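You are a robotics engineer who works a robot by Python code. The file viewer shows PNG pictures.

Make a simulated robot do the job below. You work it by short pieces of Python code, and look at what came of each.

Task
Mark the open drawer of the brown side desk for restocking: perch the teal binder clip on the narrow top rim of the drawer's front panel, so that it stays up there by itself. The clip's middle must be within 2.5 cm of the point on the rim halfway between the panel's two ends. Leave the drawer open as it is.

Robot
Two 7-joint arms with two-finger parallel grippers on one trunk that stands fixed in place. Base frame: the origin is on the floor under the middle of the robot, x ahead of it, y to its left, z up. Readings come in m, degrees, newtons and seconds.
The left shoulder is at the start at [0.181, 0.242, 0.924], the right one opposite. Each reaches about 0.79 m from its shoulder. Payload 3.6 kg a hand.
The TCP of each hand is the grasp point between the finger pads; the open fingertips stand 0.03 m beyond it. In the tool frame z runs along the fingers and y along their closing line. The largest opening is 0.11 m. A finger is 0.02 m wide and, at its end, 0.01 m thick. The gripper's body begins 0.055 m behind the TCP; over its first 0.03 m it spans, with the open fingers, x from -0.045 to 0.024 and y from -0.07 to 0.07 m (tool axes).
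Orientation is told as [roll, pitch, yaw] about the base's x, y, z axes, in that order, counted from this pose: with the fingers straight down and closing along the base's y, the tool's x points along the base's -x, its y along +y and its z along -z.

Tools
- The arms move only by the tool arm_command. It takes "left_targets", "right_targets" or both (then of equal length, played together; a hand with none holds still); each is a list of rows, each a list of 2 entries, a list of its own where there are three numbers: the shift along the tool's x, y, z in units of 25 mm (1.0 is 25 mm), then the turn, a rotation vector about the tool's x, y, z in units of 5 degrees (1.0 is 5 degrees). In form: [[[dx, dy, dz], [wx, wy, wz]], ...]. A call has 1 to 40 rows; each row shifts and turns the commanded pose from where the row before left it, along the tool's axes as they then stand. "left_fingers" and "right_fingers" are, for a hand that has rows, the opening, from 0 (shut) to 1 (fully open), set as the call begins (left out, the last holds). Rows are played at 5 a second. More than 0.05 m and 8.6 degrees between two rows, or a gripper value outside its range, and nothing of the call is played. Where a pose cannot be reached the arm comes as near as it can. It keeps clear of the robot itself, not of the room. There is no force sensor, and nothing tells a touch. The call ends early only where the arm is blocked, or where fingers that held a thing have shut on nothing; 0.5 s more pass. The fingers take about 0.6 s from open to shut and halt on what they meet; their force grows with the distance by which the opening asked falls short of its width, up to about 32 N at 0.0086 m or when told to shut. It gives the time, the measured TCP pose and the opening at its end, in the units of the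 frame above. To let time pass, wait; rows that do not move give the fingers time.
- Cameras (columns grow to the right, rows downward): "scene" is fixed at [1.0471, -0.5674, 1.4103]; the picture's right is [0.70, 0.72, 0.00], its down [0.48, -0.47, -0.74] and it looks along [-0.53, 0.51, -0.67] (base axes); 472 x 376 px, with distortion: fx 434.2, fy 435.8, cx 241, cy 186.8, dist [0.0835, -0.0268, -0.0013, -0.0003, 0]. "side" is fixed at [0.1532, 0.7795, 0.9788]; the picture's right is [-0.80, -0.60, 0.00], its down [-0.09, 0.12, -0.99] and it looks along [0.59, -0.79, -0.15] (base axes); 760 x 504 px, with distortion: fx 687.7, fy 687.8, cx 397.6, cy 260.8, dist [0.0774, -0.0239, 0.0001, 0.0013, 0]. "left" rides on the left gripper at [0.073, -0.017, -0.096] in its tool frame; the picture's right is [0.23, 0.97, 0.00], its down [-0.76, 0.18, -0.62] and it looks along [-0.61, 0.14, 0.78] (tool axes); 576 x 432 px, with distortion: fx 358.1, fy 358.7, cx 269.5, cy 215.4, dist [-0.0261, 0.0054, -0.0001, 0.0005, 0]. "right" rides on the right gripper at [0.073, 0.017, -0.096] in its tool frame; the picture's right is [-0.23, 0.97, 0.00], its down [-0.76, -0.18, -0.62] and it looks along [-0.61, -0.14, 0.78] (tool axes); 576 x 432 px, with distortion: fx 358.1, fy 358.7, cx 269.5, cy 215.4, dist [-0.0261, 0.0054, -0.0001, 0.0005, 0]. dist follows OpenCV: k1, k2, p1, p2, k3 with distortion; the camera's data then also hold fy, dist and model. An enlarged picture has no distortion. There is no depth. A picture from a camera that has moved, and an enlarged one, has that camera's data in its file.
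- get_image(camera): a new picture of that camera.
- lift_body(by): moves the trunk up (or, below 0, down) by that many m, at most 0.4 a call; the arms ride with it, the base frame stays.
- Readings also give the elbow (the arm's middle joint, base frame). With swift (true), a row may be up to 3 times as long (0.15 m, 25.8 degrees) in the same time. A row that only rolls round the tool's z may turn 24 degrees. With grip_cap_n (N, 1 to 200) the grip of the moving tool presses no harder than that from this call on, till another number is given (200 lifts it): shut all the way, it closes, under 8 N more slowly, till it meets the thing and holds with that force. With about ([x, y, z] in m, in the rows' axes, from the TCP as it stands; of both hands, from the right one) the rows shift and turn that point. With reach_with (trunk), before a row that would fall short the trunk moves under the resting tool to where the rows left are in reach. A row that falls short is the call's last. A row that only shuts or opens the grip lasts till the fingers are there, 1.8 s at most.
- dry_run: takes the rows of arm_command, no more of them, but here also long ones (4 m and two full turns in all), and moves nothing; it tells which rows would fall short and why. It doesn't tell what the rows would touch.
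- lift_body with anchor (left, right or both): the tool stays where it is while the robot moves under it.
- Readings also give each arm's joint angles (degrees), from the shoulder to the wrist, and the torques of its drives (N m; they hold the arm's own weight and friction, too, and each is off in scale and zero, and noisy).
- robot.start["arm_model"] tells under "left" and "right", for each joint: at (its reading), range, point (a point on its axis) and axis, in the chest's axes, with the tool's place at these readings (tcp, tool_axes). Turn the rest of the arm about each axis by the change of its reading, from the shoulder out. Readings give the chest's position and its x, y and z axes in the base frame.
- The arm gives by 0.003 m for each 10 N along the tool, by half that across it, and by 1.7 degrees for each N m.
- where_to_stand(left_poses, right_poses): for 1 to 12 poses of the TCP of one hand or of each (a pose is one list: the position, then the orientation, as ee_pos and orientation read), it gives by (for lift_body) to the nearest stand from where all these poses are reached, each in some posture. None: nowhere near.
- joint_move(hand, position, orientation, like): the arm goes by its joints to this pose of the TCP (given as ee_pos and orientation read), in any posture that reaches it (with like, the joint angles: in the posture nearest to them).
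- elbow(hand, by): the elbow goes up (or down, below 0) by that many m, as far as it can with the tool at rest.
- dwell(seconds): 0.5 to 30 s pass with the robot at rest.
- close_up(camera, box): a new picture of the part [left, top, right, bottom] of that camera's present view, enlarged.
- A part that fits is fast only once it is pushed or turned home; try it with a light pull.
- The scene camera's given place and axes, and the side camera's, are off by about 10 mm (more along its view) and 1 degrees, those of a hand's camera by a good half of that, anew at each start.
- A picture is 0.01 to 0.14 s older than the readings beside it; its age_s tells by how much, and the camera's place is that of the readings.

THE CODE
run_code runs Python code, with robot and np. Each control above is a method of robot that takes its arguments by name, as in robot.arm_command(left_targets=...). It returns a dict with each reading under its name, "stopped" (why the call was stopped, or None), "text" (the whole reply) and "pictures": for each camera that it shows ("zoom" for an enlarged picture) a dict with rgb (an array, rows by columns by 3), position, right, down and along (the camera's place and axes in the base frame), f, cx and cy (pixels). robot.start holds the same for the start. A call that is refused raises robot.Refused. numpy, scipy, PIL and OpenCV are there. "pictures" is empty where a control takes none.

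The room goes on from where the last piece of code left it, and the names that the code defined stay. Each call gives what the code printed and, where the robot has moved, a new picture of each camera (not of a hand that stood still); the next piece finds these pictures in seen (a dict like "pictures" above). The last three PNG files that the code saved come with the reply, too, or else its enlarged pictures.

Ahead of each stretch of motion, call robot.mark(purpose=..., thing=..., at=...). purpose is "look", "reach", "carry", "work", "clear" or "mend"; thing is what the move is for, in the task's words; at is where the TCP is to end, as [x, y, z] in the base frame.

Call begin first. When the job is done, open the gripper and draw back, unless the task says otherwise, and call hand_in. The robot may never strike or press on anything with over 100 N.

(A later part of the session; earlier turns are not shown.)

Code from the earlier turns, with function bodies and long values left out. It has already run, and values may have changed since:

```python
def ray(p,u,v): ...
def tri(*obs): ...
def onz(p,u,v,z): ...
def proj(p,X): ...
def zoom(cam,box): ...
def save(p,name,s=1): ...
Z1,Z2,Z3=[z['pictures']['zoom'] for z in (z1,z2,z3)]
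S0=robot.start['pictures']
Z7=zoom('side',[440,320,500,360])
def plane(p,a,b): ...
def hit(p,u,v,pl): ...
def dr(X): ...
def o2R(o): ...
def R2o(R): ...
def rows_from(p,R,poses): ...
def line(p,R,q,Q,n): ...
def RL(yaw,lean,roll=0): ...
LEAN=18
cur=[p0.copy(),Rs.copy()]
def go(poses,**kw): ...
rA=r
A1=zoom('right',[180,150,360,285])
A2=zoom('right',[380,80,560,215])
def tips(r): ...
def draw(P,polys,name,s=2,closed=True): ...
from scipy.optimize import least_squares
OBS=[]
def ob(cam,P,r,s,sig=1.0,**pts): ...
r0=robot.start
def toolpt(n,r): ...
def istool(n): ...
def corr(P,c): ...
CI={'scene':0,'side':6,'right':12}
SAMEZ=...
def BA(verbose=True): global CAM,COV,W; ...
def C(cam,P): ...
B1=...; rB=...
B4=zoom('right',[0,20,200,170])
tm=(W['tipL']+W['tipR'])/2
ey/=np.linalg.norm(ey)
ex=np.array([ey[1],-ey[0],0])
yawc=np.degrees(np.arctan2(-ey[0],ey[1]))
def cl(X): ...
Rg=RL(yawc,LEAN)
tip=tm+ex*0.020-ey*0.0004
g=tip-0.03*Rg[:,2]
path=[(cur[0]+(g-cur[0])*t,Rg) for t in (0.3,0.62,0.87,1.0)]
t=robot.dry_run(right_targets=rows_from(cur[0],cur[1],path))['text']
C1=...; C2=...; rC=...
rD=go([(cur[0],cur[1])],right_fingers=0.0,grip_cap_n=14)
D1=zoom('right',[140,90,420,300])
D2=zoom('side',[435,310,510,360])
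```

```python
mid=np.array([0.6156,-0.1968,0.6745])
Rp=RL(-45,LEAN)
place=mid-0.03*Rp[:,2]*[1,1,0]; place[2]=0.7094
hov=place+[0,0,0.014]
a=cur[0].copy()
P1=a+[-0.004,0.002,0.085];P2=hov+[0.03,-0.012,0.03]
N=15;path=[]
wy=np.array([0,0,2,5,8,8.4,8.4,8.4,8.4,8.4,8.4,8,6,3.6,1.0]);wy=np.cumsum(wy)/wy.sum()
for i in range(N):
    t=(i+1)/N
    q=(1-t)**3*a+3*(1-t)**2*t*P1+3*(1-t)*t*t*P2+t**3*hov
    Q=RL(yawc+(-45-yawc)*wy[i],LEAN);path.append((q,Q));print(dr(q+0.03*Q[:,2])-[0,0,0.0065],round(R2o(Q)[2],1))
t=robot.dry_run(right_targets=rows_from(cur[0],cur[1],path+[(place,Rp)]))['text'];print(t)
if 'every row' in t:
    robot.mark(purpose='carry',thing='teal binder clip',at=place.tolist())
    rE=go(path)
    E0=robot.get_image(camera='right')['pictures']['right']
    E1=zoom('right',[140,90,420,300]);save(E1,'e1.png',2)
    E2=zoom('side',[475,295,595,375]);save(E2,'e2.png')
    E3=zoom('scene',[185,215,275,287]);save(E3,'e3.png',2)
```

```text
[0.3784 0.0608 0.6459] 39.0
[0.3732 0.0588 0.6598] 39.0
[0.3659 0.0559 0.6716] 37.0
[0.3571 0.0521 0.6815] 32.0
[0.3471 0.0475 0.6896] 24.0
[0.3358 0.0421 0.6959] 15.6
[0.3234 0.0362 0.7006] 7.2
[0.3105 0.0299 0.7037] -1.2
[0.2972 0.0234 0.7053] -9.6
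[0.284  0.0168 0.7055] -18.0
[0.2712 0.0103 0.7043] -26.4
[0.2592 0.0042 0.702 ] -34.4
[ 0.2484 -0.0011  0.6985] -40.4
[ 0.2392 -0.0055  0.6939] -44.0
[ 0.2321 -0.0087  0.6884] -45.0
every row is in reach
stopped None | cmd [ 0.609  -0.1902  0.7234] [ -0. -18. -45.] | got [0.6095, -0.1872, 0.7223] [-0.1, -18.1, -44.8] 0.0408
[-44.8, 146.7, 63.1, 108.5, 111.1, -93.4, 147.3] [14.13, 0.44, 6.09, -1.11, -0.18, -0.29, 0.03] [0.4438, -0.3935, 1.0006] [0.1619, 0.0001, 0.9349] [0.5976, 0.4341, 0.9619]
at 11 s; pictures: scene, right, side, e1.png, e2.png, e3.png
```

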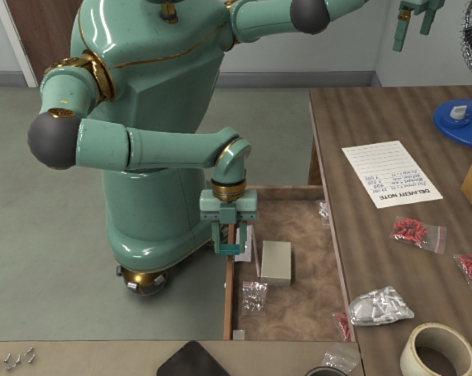

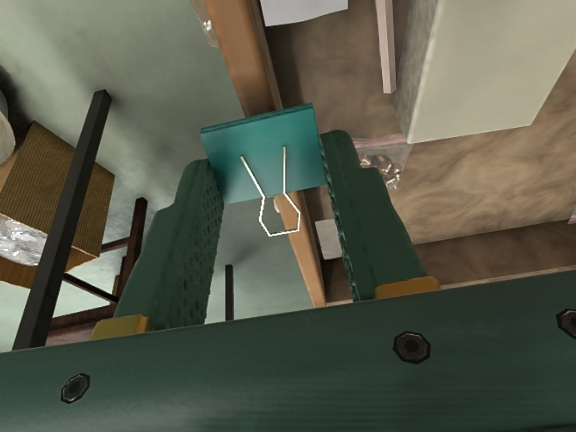

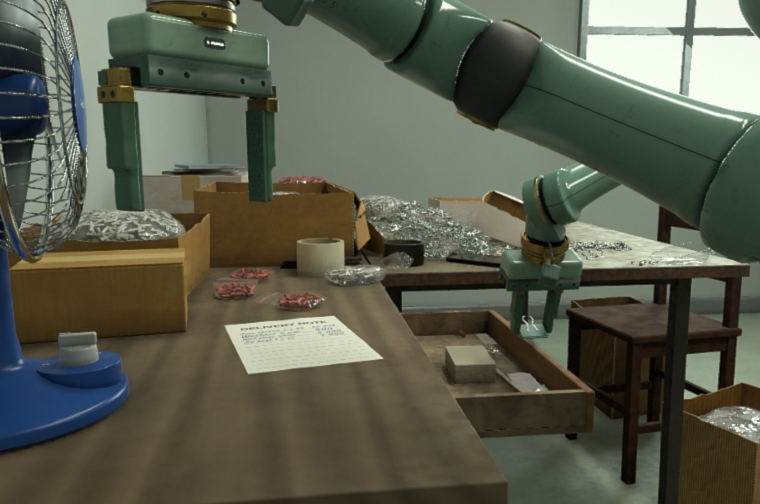

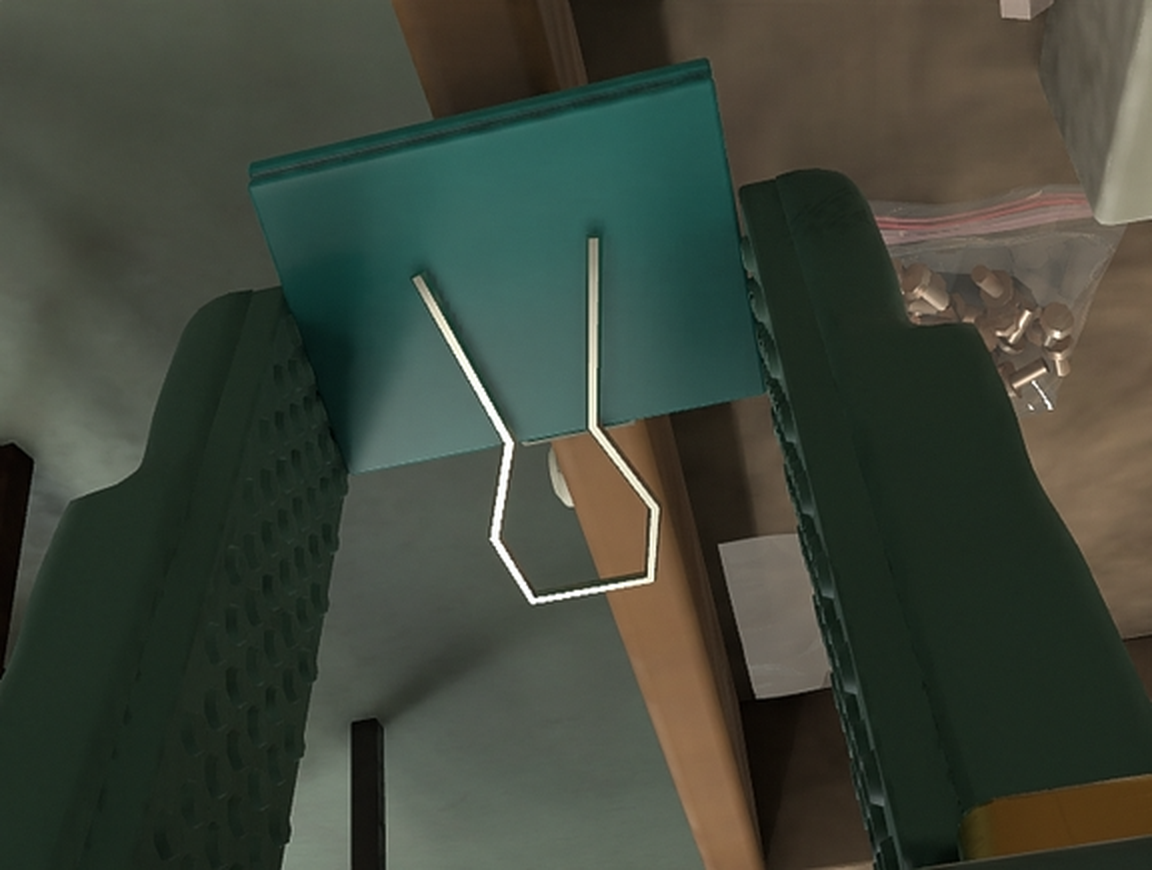

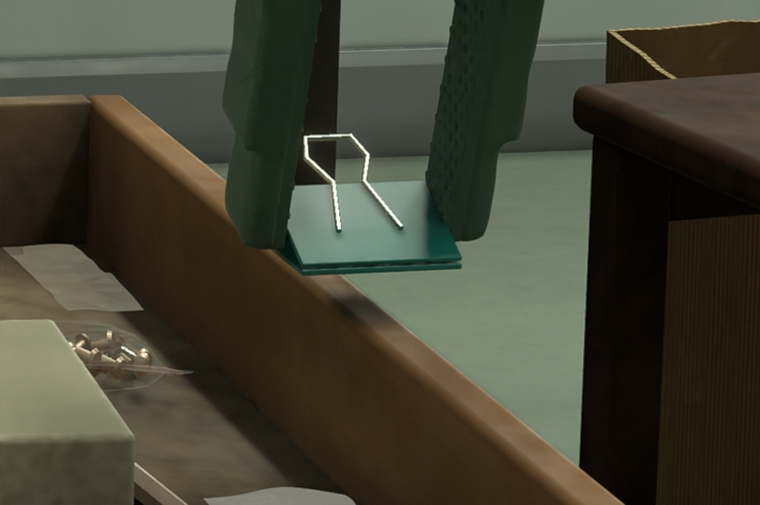

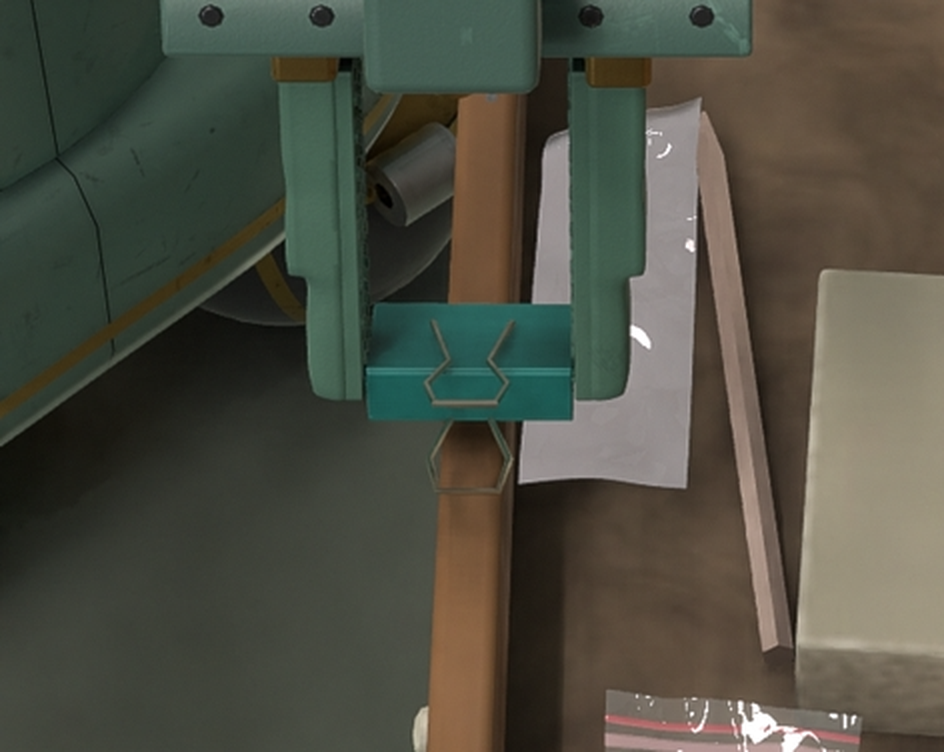

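```python
q=robot.get_image(camera='right');print(q['text'])
print(rE['pictures']['right']['position'] if rE['pictures'] else None,E0['position'],E1['position'],q['pictures']['right']['position'])
print('C',rC['pictures']['right']['position'] if rC['pictures'] else None,C1['position'],'D',rD['pictures']['right']['position'] if rD['pictures'] else None,D1['position'])
E4=zoom('right',[170,0,410,180]);save(E4,'e4.png',2)
E5=zoom('right',[230,185,410,320]);save(E5,'e5.png',2)
E6=zoom('scene',[195,222,267,280]);save(E6,'e6.png',2)
E7=zoom('side',[475,295,595,375])
print(np.abs(E7['rgb'].astype(int)-E2['rgb']).mean())
```

```text
taken
None [ 0.5494 -0.1069  0.7908] [ 0.5494 -0.1069  0.7908] [ 0.5494 -0.1069  0.7908]
C None [ 0.6742 -0.3069  0.7346] D None [ 0.6747 -0.3092  0.7346]
0.7995744311273233
at 11 s; pictures: e4.png, e5.png, e6.png
```

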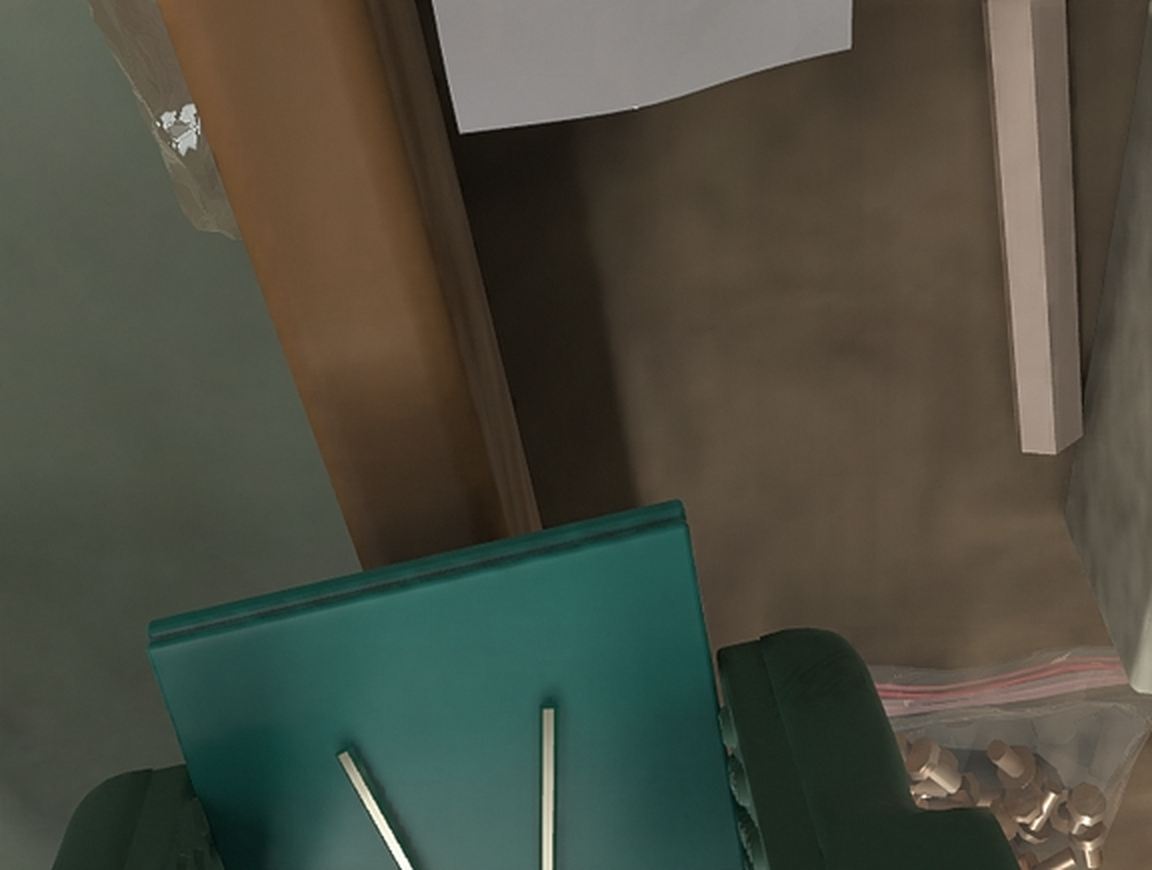

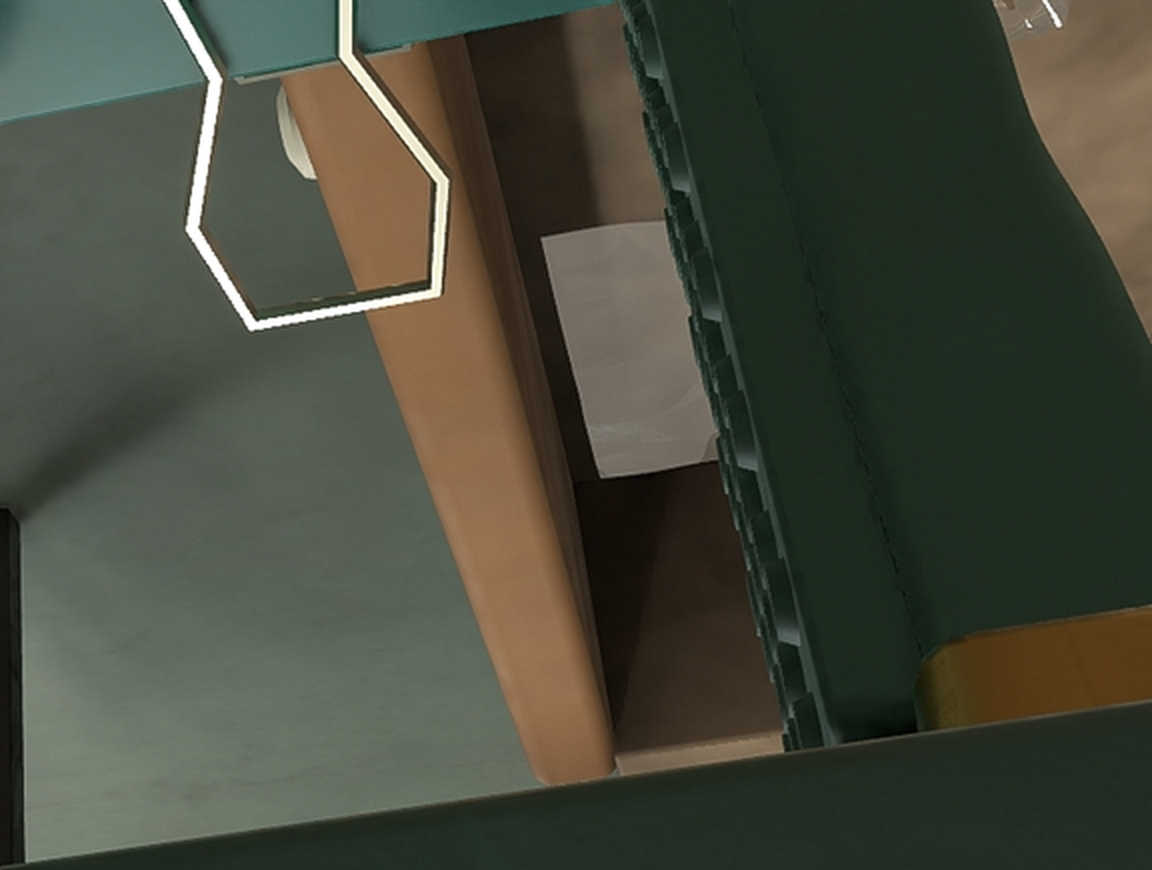

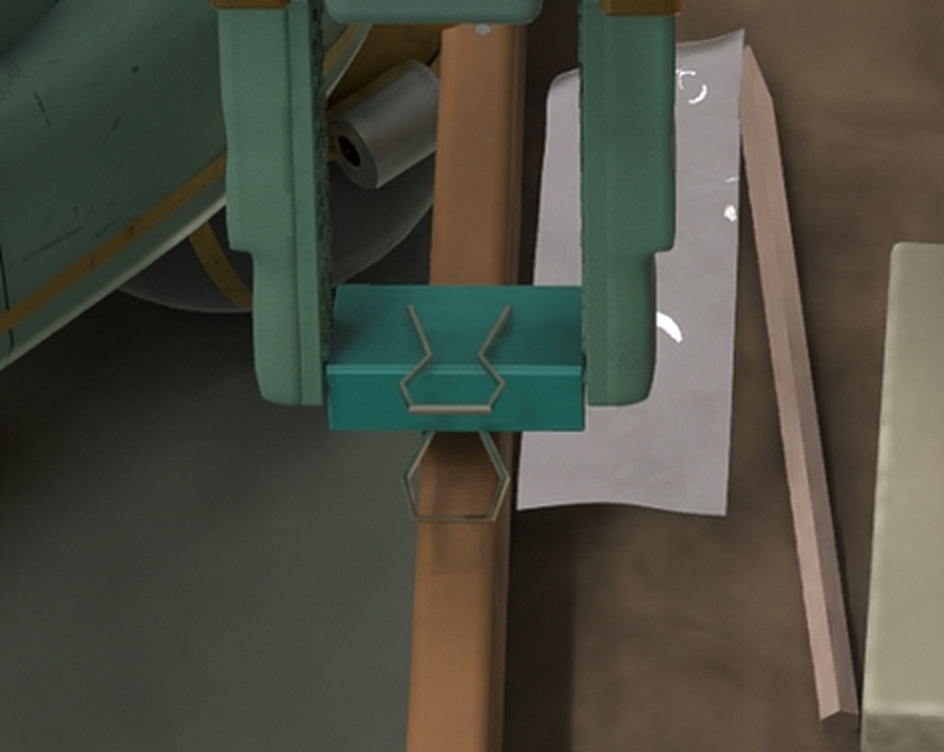

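```python
ob('scene',E6,rE,2,1.2,e_tipR=(338,286),e_topR=(327,366),e_topL=(584,367),e_hTR=(410,409),e_hTL=(490,409),e_hBR=(416,519),e_hBL=(494,519),e_wR=(411,307),e_wL=(510,307))
ob('side',E2,rE,1,1.2,e_tipL=(302,263),e_tipR=(461,258),e_hTL=(305,137),e_hTR=(351,135),e_wL=(339,231),e_wR=(402,227))
ob('right',E1,rE,2,1.5,e_tipL=(714,79),e_tipR=(249,187),e_topL=(766,393),e_topR=(349,475),e_hTL=(653,578),e_hTR=(533,601),e_wL=(594,238),e_wR=(418,277))
ob('right',E5,rE,2,2,e_hBR=(240,79),e_hBL=(410,44),rimRi=(617,773),rimRo=(540,787))
ob('right',E0,rE,1,1.0,b3=(408,143),b4=(531,124))
ob('right',B4,rB,2,1.5,pap=(637,427));ob('side',Z7,r0,1,3,pap=(440,176),pap2=(720,301))
ob('right',E5,rE,2,1.5,pap2=(541,237));ob('scene',Z1,r0,1,1,pap2=(87,282))
LINES=[]
def ln(cam,P,r,s,kind,pts,sig=1.0):
    for u,v in pts: LINES.append((cam,P,r,kind,(u+.5)/s-.5,(v+.5)/s-.5,sig))
ln('right',E4,rE,2,'out',[(160,0),(364,569)]);ln('right',E4,rE,2,'in',[(365,0),(510,537)],2);ln('right',E4,rE,2,'fl',[(418,0),(541,528)],1.5)
ln('right',E5,rE,2,'out',[(283,76),(536,775)]);ln('right',E5,rE,2,'in',[(430,42)],2);ln('right',E5,rE,2,'fl',[(464,35),(576,483)],1.5)
ln('scene',E6,rE,2,'out',[(441,30),(429,283),(408,750)],.7);ln('scene',E6,rE,2,'in',[(512,30),(504,283),(489,750)]);ln('scene',E6,rE,2,'fl',[(527,30),(502,750)])
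ln('side',E2,rE,1,'outS',[(124,97),(622,503)]);ln('right',B4,rB,2,'inS',[(220,518),(1150,156)]);ln('right',A1,rA,2,'inS',[(120,579),(1056,69)]);ln('right',A2,rA,2,'inS',[(5,401),(752,0)]);ln('right',C1,rC,2,'inS',[(0,158),(455,0)],1.5)
def fproj(P,X):
    c=X-P['position'];x,y,z=c@P['right'],c@P['down'],c@P['along'];x/=z;y/=z
    if P.get('dist') is not None:
        k1,k2,p1,p2,_=P['dist'];r2=x*x+y*y;k=1+k1*r2+k2*r2*r2
        x,y=x*k+2*p1*x*y+p2*(r2+2*x*x),y*k+p1*(r2+2*y*y)+2*p2*x*y
    return np.array([P['f']*x+P['cx'],P.get('fy',P['f'])*y+P['cy']])
def BA2():
    global CAM,W,RIM,PO
    names=sorted({o[3] for o in OBS if not istool(o[3])})
    ks=sorted({o[2]['clock'] for o in OBS if o[0]=='right'})
    x0=[np.concatenate([CAM[c] for c in CI]),[np.radians(-45),0,0.012,0.6745,0.6316,0.002],np.zeros(6*len(ks))]
    for n in names: x0.append(W[n] if n in W else tri(*[(C(o[0],o[1]),o[4],o[5]) for o in OBS if o[3]==n])[0])
    x0=np.concatenate(x0);b=24+6*len(ks)
    def f(x):
        cache={}
        def cam_(cam,P,r,own=False):
            key=(id(P),own)
            if key not in cache:
                c=x[CI[cam]:CI[cam]+6].copy()
                if cam=='right' and not own: k=24+6*ks.index(r['clock']);c=c+x[k:k+6]
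                cache[key]=corr(P,c)
            return cache[key]
        Wd={n:x[b+3*i:b+3+3*i] for i,n in enumerate(names)};res=[]
        for cam,P,r,n,u,v,sig in OBS:
            if istool(n):
                X=toolpt(n,r);sig=np.hypot(sig,0.001*P['f']/np.linalg.norm(X-P['position']))
            else: X=Wd[n]
            res+=list((fproj(cam_(cam,P,r,istool(n)),X)-[u,v])/sig)
        th,n0,w,zr,zf,rad=x[18:24];ds=np.array([np.cos(th),np.sin(th),0]);dn=np.array([-ds[1],ds[0],0]);c0=mid*[1,1,0]+n0*dn;ez=np.array([0,0,1.])
        for cam,P,r,kind,u,v,sig in LINES:
            o,d=ray(cam_(cam,P,r),u,v);o2=np.array([(o-c0)@dn,o[2]]);d2=np.array([d@dn,d[2]]);k=np.linalg.norm(d2);d2/=k;nn=np.array([-d2[1],d2[0]])
            c,off={'out':([-w/2+rad,zr-rad],rad),'outS':([-w/2+rad,zr-rad],rad),'inS':([w/2-rad,zr-rad],-rad),'in':([w/2,zr-rad],0),'fl':([w/2,zf],0)}[kind]
            e=(np.array(c)-o2)@nn-off;res.append(e/(np.linalg.norm(c-o2)/k)*P['f']/sig)
        for cam,k in CI.items():
            s=0.6 if cam=='right' else 1
            res+=list(x[k:k+3]/(np.array([.008,.008,.014])*s))+list(x[k+3:k+6]/(np.radians(.8)*s))
        res+=list((x[24:b].reshape(-1,6)/([.0008]*3+[np.radians(.2)]*3)).ravel())
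        res.append((rad-0.002)/0.0005)
        for a_,b_ in SAMEZ: res.append((Wd[a_][2]-Wd[b_][2])/0.0004)
        for n,sg in (('rimLi',1),('rimRi',1),('rimLo',-1),('rimRo',-1)): res+=[((Wd[n]-c0)@dn-sg*w/2)/0.0006,(Wd[n][2]-zr)/0.0008]
        return np.array(res)
    s=least_squares(f,x0,loss='soft_l1',f_scale=1.5,x_scale=0.01,max_nfev=25);x=s.x
    CAM={c:x[k:k+6] for c,k in CI.items()};W={n:x[b+3*i:b+3+3*i] for i,n in enumerate(names)};RIM=x[18:24];PO=dict(zip(ks,x[24:b].reshape(-1,6)))
    for c in CAM: print(c,CAM[c][:3],np.degrees(CAM[c][3:]))
    for k in PO: print(k,PO[k][:3],np.degrees(PO[k][3:]))
    print('RIM',np.degrees(RIM[0]),RIM[1:])
    rr=s.fun[:2*len(OBS)].reshape(-1,2);print('rms',np.sqrt((rr**2).mean()),'lines',s.fun[2*len(OBS):2*len(OBS)+len(LINES)].round(1))
    for o,e in zip(OBS,rr):
        if np.abs(e).max()>1.8: print('  big',o[0],o[3],o[2]['clock'],e)
def rm(X):
    th=RIM[0];ds=np.array([np.cos(th),np.sin(th),0]);dn=np.array([-ds[1],ds[0],0])
    return np.array([(X-mid)@ds,(X-mid)@dn-RIM[1],X[2]-RIM[3]])*1000
BA2()
for n in W:
    if n.startswith('e_') or n.startswith('rim'): print(n,rm(W[n]).round(2), (round((W[n[2:]][2]-RIM[4])*1000,2),round((W[n][2]-W[n[2:]][2])*1000,2)) if n.startswith('e_') else '')
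print('pap',W['pap'],W['pap2'])
Re=o2R(rE['right_orientation']);print('tip by reading',rm(np.array(rE['right_ee_pos'])+.03*Re[:,2]))
for P,r in ((S0['right'],r0),(A1,rA),(B1,rB),(C1,rC),(D1,rD),(E1,rE)):
    R=o2R(r['right_orientation']);print(R.T@(P['position']-np.array(r['right_ee_pos'])),R.T@P['along'],R.T@P['right'])
```

```text
scene [ 0.0007  0.0013 -0.0105] [-0.7412 -0.5883  0.4104]
side [0.001  0.001  0.0025] [-0.4797  0.2157 -0.2274]
right [ 0.0003 -0.0001  0.0071] [ 0.3065 -0.3369  0.1346]
0.0 [-0.     -0.0001  0.    ] [ 0.0432 -0.0105 -0.0391]
1.9 [0.0002 0.0002 0.0002] [ 0.068  -0.0192 -0.0162]
3.8 [0.0006 0.     0.0003] [0.0062 0.0474 0.0927]
6.0 [-0.0009 -0.0013 -0.0001] [-0.0025 -0.0774  0.0117]
10.8 [ 0.0011  0.0003 -0.0008] [0.0184 0.1203 0.0239]
RIM -44.80751900248488 [0.0007 0.0125 0.6748 0.6251 0.002 ]
rms 0.533663995086274 lines [-0.7  0.1  0.  -0.5 -0.5  0.9 -0.4 -0.3 -0.3  0.8 -0.3  1.   0.9 -0.2
  0.8  0.2 -0.6 -0.7 -0.3  1.3 -0.1 -0.2 -0.   0.   1.3  0.5 -0.8 -0.3
 -0.1]
  big side tipL 0.0 [1.799  2.5938]
  big side rimRi 0.0 [-2.1082 -1.2071]
  big side Fmm 6.0 [0.8182 2.0748]
e_hBL [23.61  6.5  14.  ] (np.float64(7.01), np.float64(56.73))
e_hBR [23.73 -5.9  14.09] (np.float64(6.85), np.float64(56.98))
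e_hTL [19.73  6.48 36.96] (np.float64(29.72), np.float64(56.98))
e_hTR [19.93 -5.85 37.05] (np.float64(29.65), np.float64(57.14))
e_tipL [-22.4   20.64  16.15] (np.float64(9.27), np.float64(56.63))
e_tipR [-22.   -20.19  15.93] (np.float64(9.25), np.float64(56.43))
e_topL [ 4.56 20.58 28.42] (np.float64(21.09), np.float64(57.07))
e_topR [  4.64 -20.14  28.51] (np.float64(21.18), np.float64(57.08))
e_wL [-13.02   8.23  21.54] (np.float64(14.75), np.float64(56.53))
e_wR [-12.97  -7.83  21.8 ] (np.float64(14.87), np.float64(56.67))
rimLi [-222.45    5.95   -0.09] 
rimLo [-222.41   -6.11   -0.13] 
rimRi [221.18   5.21  -0.17] 
rimRo [223.02  -6.03  -0.14] 
pap [ 0.7901 -0.3234  0.6315] [ 0.7244 -0.2898  0.6315]
tip by reading [-1.7729  1.7642 18.9573]
[ 0.0728  0.0182 -0.0954] [-0.6063 -0.1421  0.7824] [-0.2273  0.9738  0.0007]
[ 0.0741  0.0178 -0.0952] [-0.6068 -0.1391  0.7826] [-0.2273  0.9738 -0.0031]
[ 0.0754  0.0174 -0.0953] [-0.6066 -0.1416  0.7822] [-0.2271  0.9739  0.0002]
[ 0.0733  0.0177 -0.0957] [-0.6078 -0.143   0.7811] [-0.2276  0.9738  0.0012]
[ 0.0747  0.0163 -0.0959] [-0.6073 -0.1422  0.7816] [-0.2257  0.9741  0.002 ]
[ 0.073   0.0145 -0.096 ] [-0.6065 -0.1403  0.7826] [-0.2267  0.9739 -0.0012]
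at 11 s; pictures: none, as the robot has not moved
```

```python
ds=np.array([np.cos(RIM[0]),np.sin(RIM[0]),0]);dn=np.array([-ds[1],ds[0],0])
a=cur[0].copy();b=a+ds*0.003+[0,0,-0.0122]
robot.mark(purpose='carry',thing='teal binder clip',at=(b-[0,0,0.0013]).tolist())
rF=go([(a+(b-a)*t,cur[1]) for t in (0.4,0.72,0.92,1.0)])
F1=zoom('right',[140,60,440,285]);save(F1,'f1.png',2)
F2=zoom('side',[492,310,576,366]);save(F2,'f2.png',1.5)
F3=zoom('scene',[200,228,262,278]);save(F3,'f3.png',2)
```

```text
stopped None | cmd [ 0.6112 -0.1924  0.7112] [ -0. -18. -45.] | got [0.6107, -0.1897, 0.7117] [-0.1, -18.1, -44.8] 0.0408
[-46.2, 146.6, 62.4, 108.1, 109.1, -92.1, 146.8] [14.18, 0.46, 6.24, -1.21, -0.18, -0.31, 0.02] [0.4471, -0.3914, 0.9918] [0.1618, 0.0001, 0.9349] [0.5976, 0.4342, 0.9619]
at 12 s; pictures: scene, right, side, f1.png, f2.png, f3.png
```

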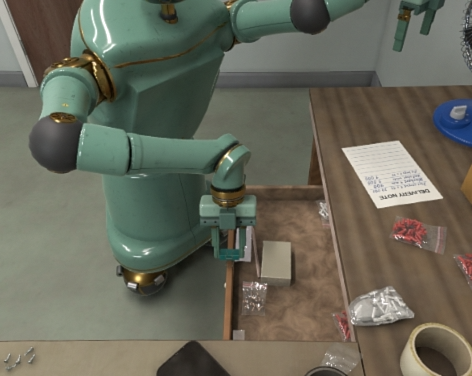

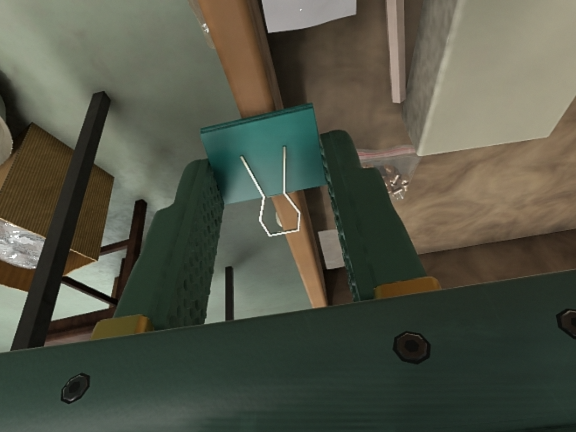

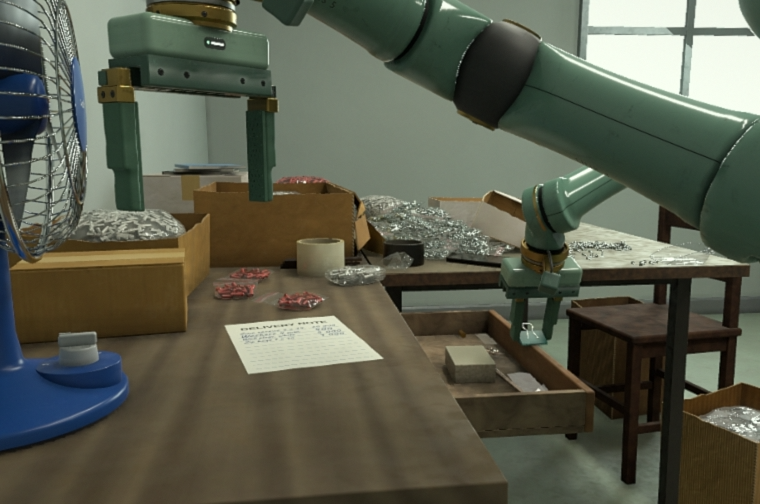

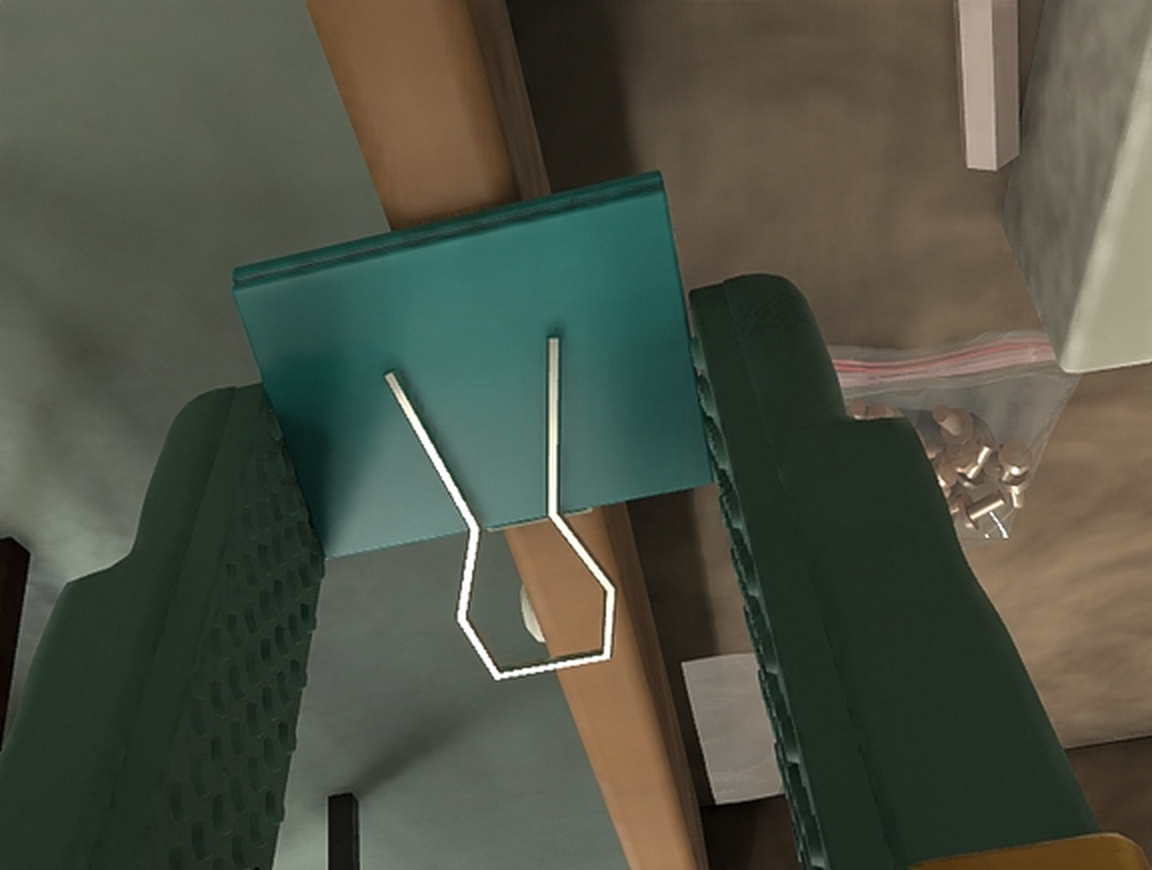

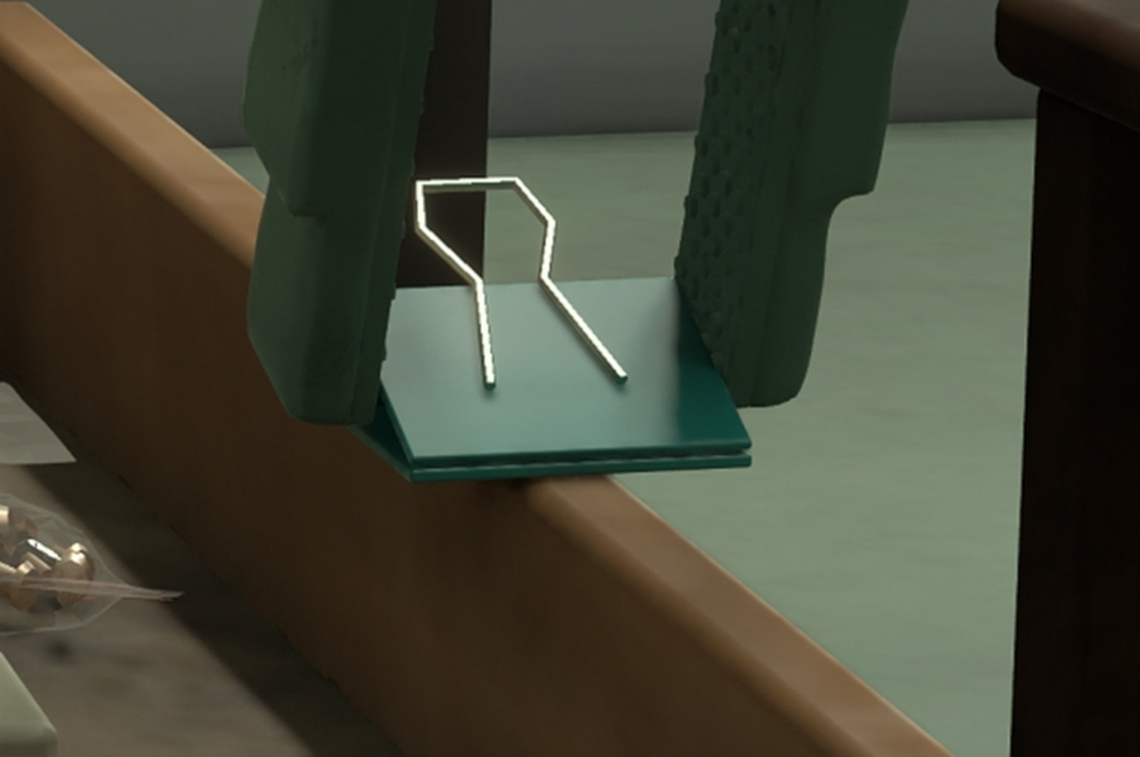

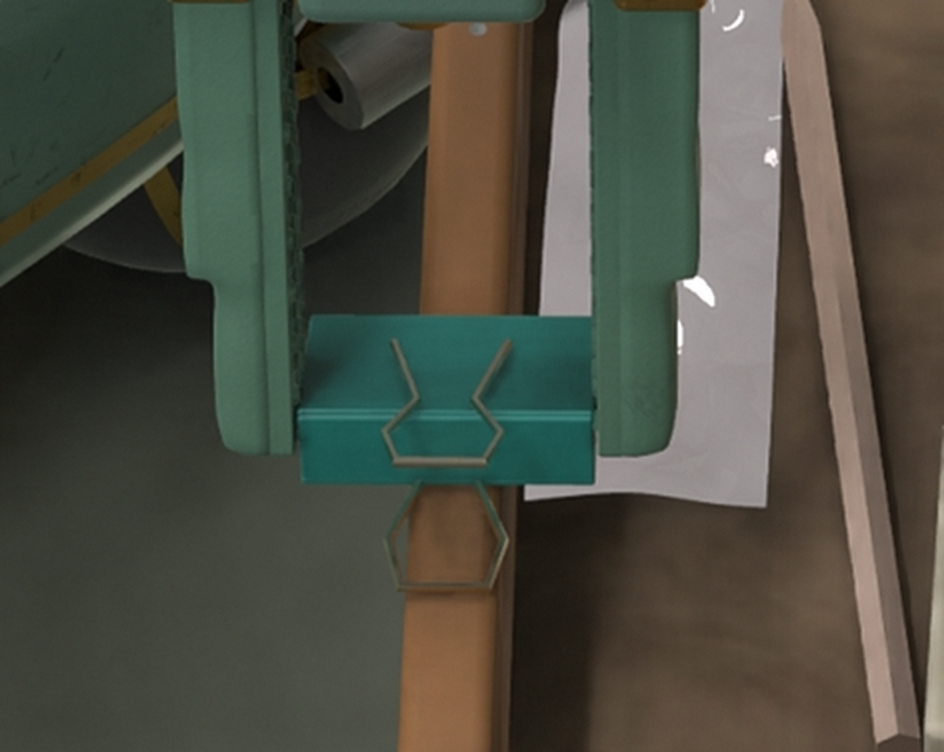

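```python
def t2(Ps,ss,a,Pd,sd,b): return rm(tri((C('scene',Ps),(a[0]+.5)/ss-.5,(a[1]+.5)/ss-.5),(C('side',Pd),(b[0]+.5)/sd-.5,(b[1]+.5)/sd-.5))[0]).round(2)
for n,a_,b_ in [('tipR',(311,315),(751,443)),('hTR',(393,461),(517,181)),('hTL',(486,462),(419,185)),('wR',(394,340),(623,378)),('wL',(509,341),(490,386))]:
    X=t2(F3,2,a_,F2,1.5,b_);print(n,X,'gap',round(X[2]-(W[n][2]-0.6313)*1000,2))
```

```text
tipR [-18.51 -21.37   3.88] gap 0.84
hTR [23.52 -7.13 24.79] gap 1.35
hTL [23.44  5.3  24.69] gap 1.19
wR [-9.5  -8.95  9.59] gap 0.94
wL [-9.68  7.24  9.27] gap 0.74
at 12 s; pictures: none, as the robot has not moved
```

```python
a=cur[0].copy();b=a+dn*0.0009+[0,0,-0.0013]
robot.mark(purpose='carry',thing='teal binder clip',at=b.tolist())
rG=go([(a+dn*0.0008+[0,0,-0.0003],cur[1]),(b,cur[1])])
G1=zoom('right',[140,60,440,285]);save(G1,'g1.png',2)
G2=zoom('side',[492,310,576,366]);save(G2,'g2.png',1.5)
G3=zoom('scene',[200,228,262,278]);save(G3,'g3.png',2)
```

```text
stopped None | cmd [ 0.6118 -0.1917  0.7099] [ -0. -18. -45.] | got [0.6102, -0.189, 0.7117] [0.0, -18.2, -44.8] 0.0408
[-46.2, 146.8, 62.3, 108.0, 109.0, -92.0, 146.9] [12.19, 1.02, 5.16, -0.93, 0.05, 0.29, 0.07] [0.4435, -0.3901, 0.9907] [0.1615, 0.0001, 0.935] [0.5973, 0.4341, 0.9621]
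at 13 s; pictures: scene, side, g1.png, g2.png, g3.png
```

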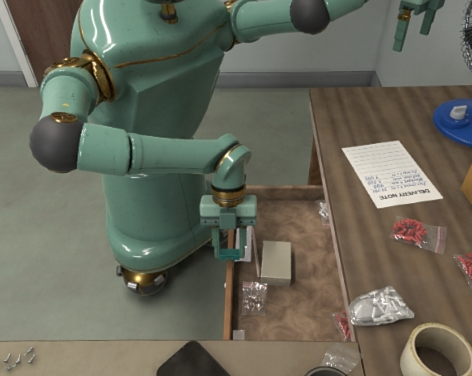

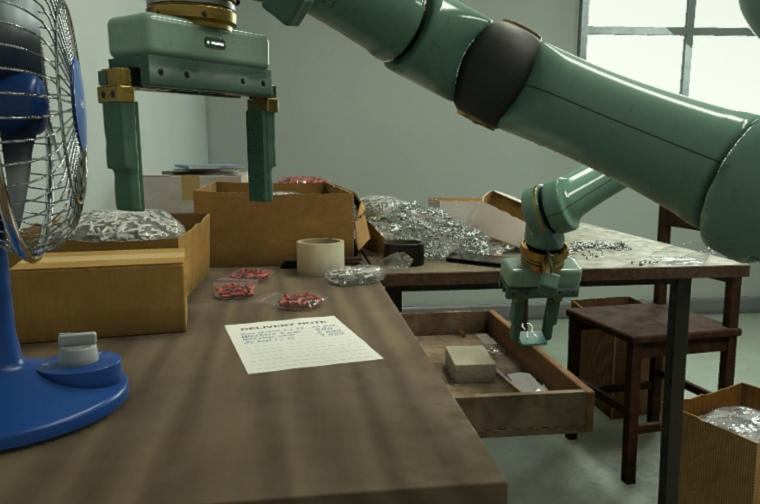

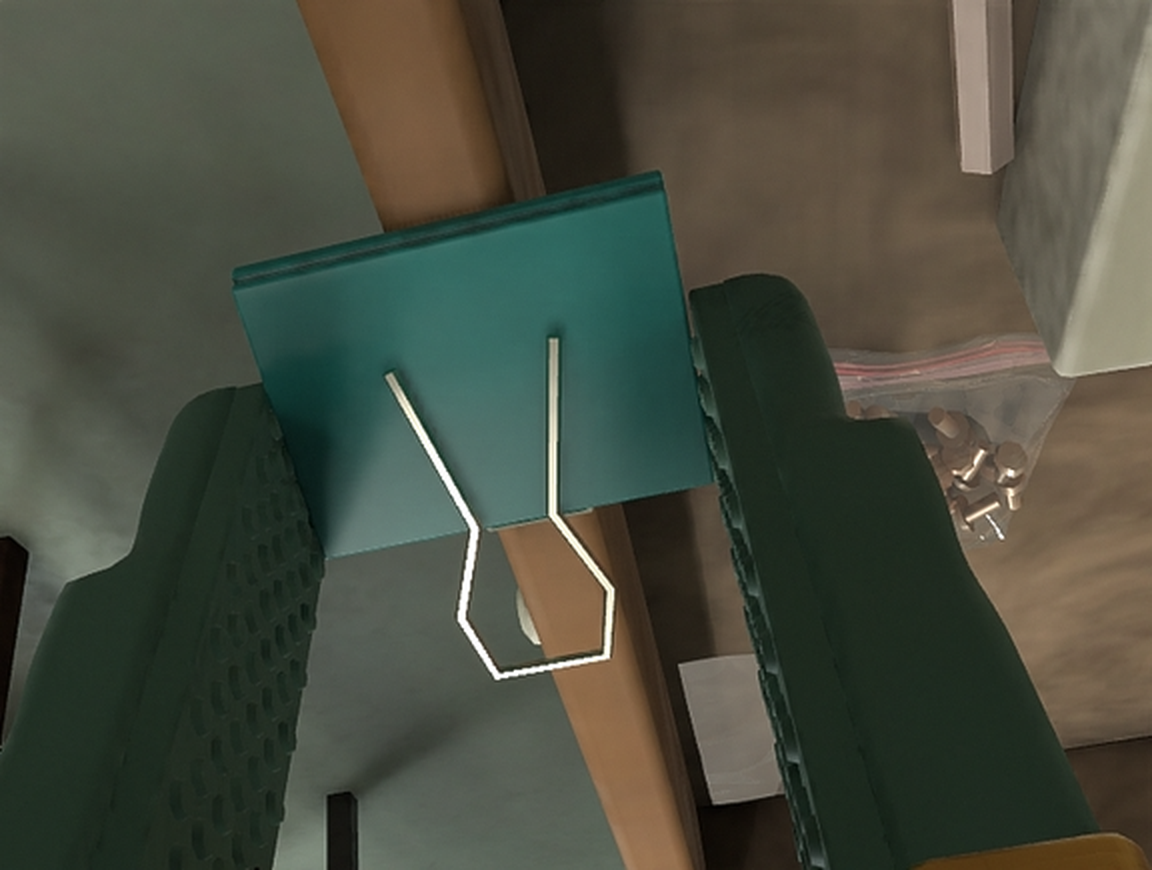

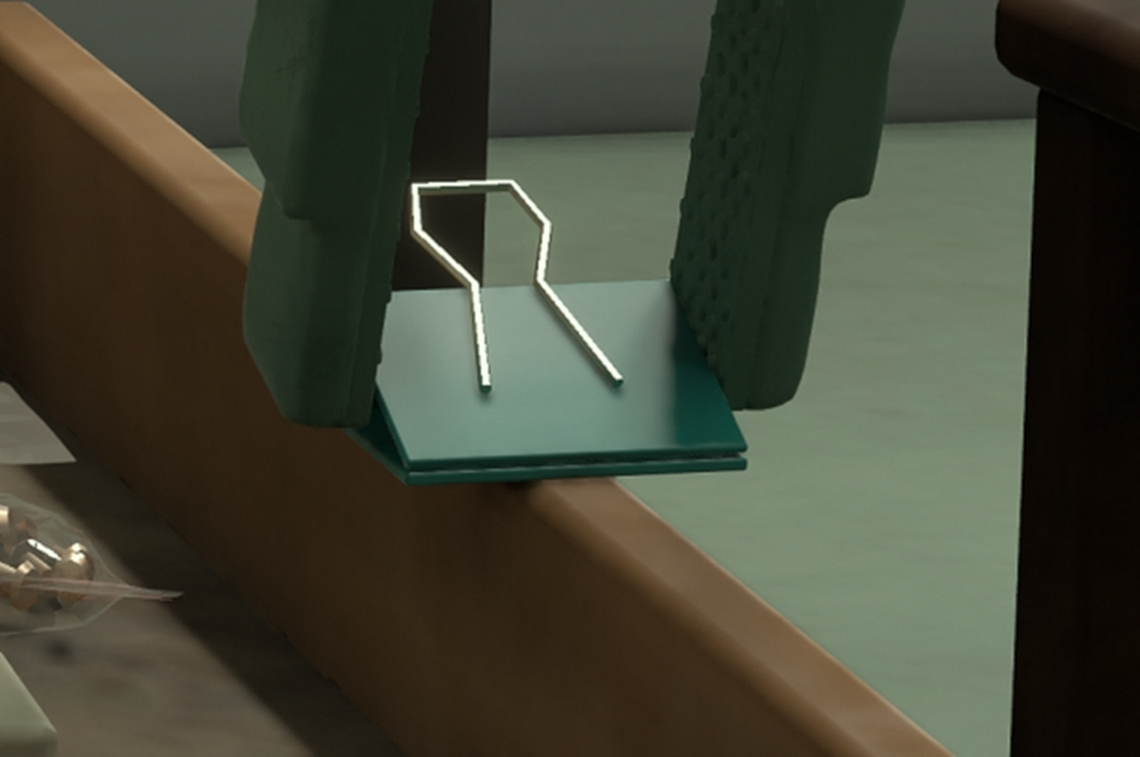

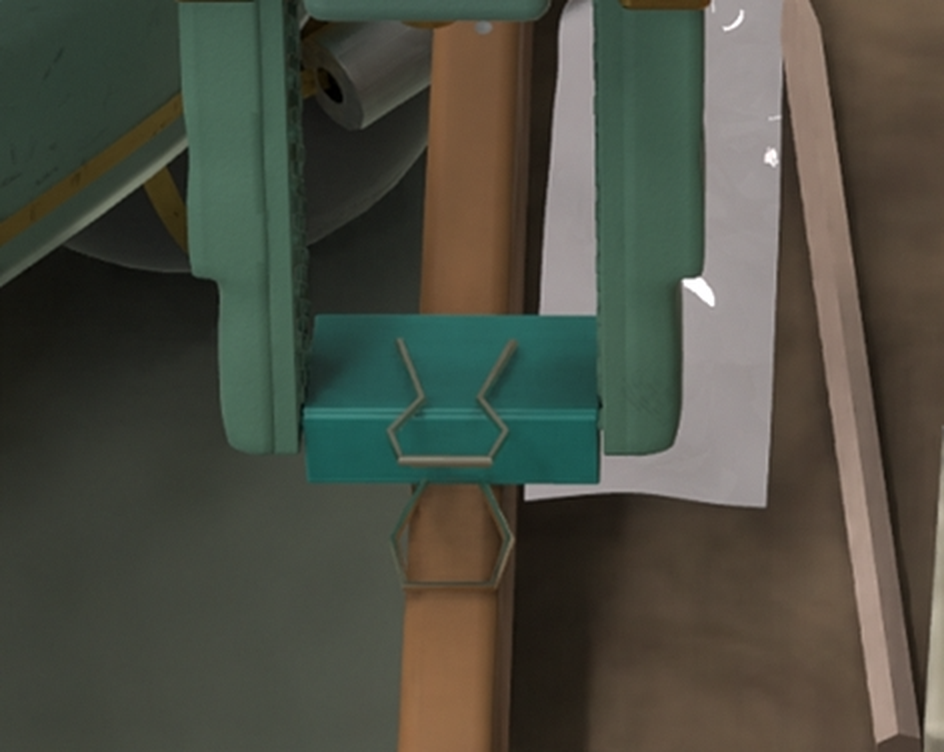

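```python
up=cur[0]-cur[1][:,2]*0.12-dn*0.03
robot.mark(purpose='clear',thing='teal binder clip',at=up.tolist())
rH=go([(cur[0],cur[1])],right_fingers=0.6)
H1=zoom('right',[140,60,440,285]);save(H1,'h1.png',2)
H2=zoom('side',[492,310,576,366]);save(H2,'h2.png',1.5)
H3=zoom('scene',[200,228,262,278]);save(H3,'h3.png',2)
```

```text
stopped None | cmd [ 0.6118 -0.1917  0.7099] [ -0. -18. -45.] | got [0.611, -0.1882, 0.7091] [-0.1, -18.2, -44.8] 0.0656
[-46.3, 146.9, 62.2, 108.0, 108.8, -91.9, 147.0] [14.08, -0.52, 6.36, -1.28, -0.14, -0.31, -0.02] [0.4471, -0.3895, 0.9916] [0.1617, 0.0001, 0.9349] [0.5973, 0.4343, 0.9621]
at 13 s; pictures: scene, right, side, h1.png, h2.png, h3.png
```

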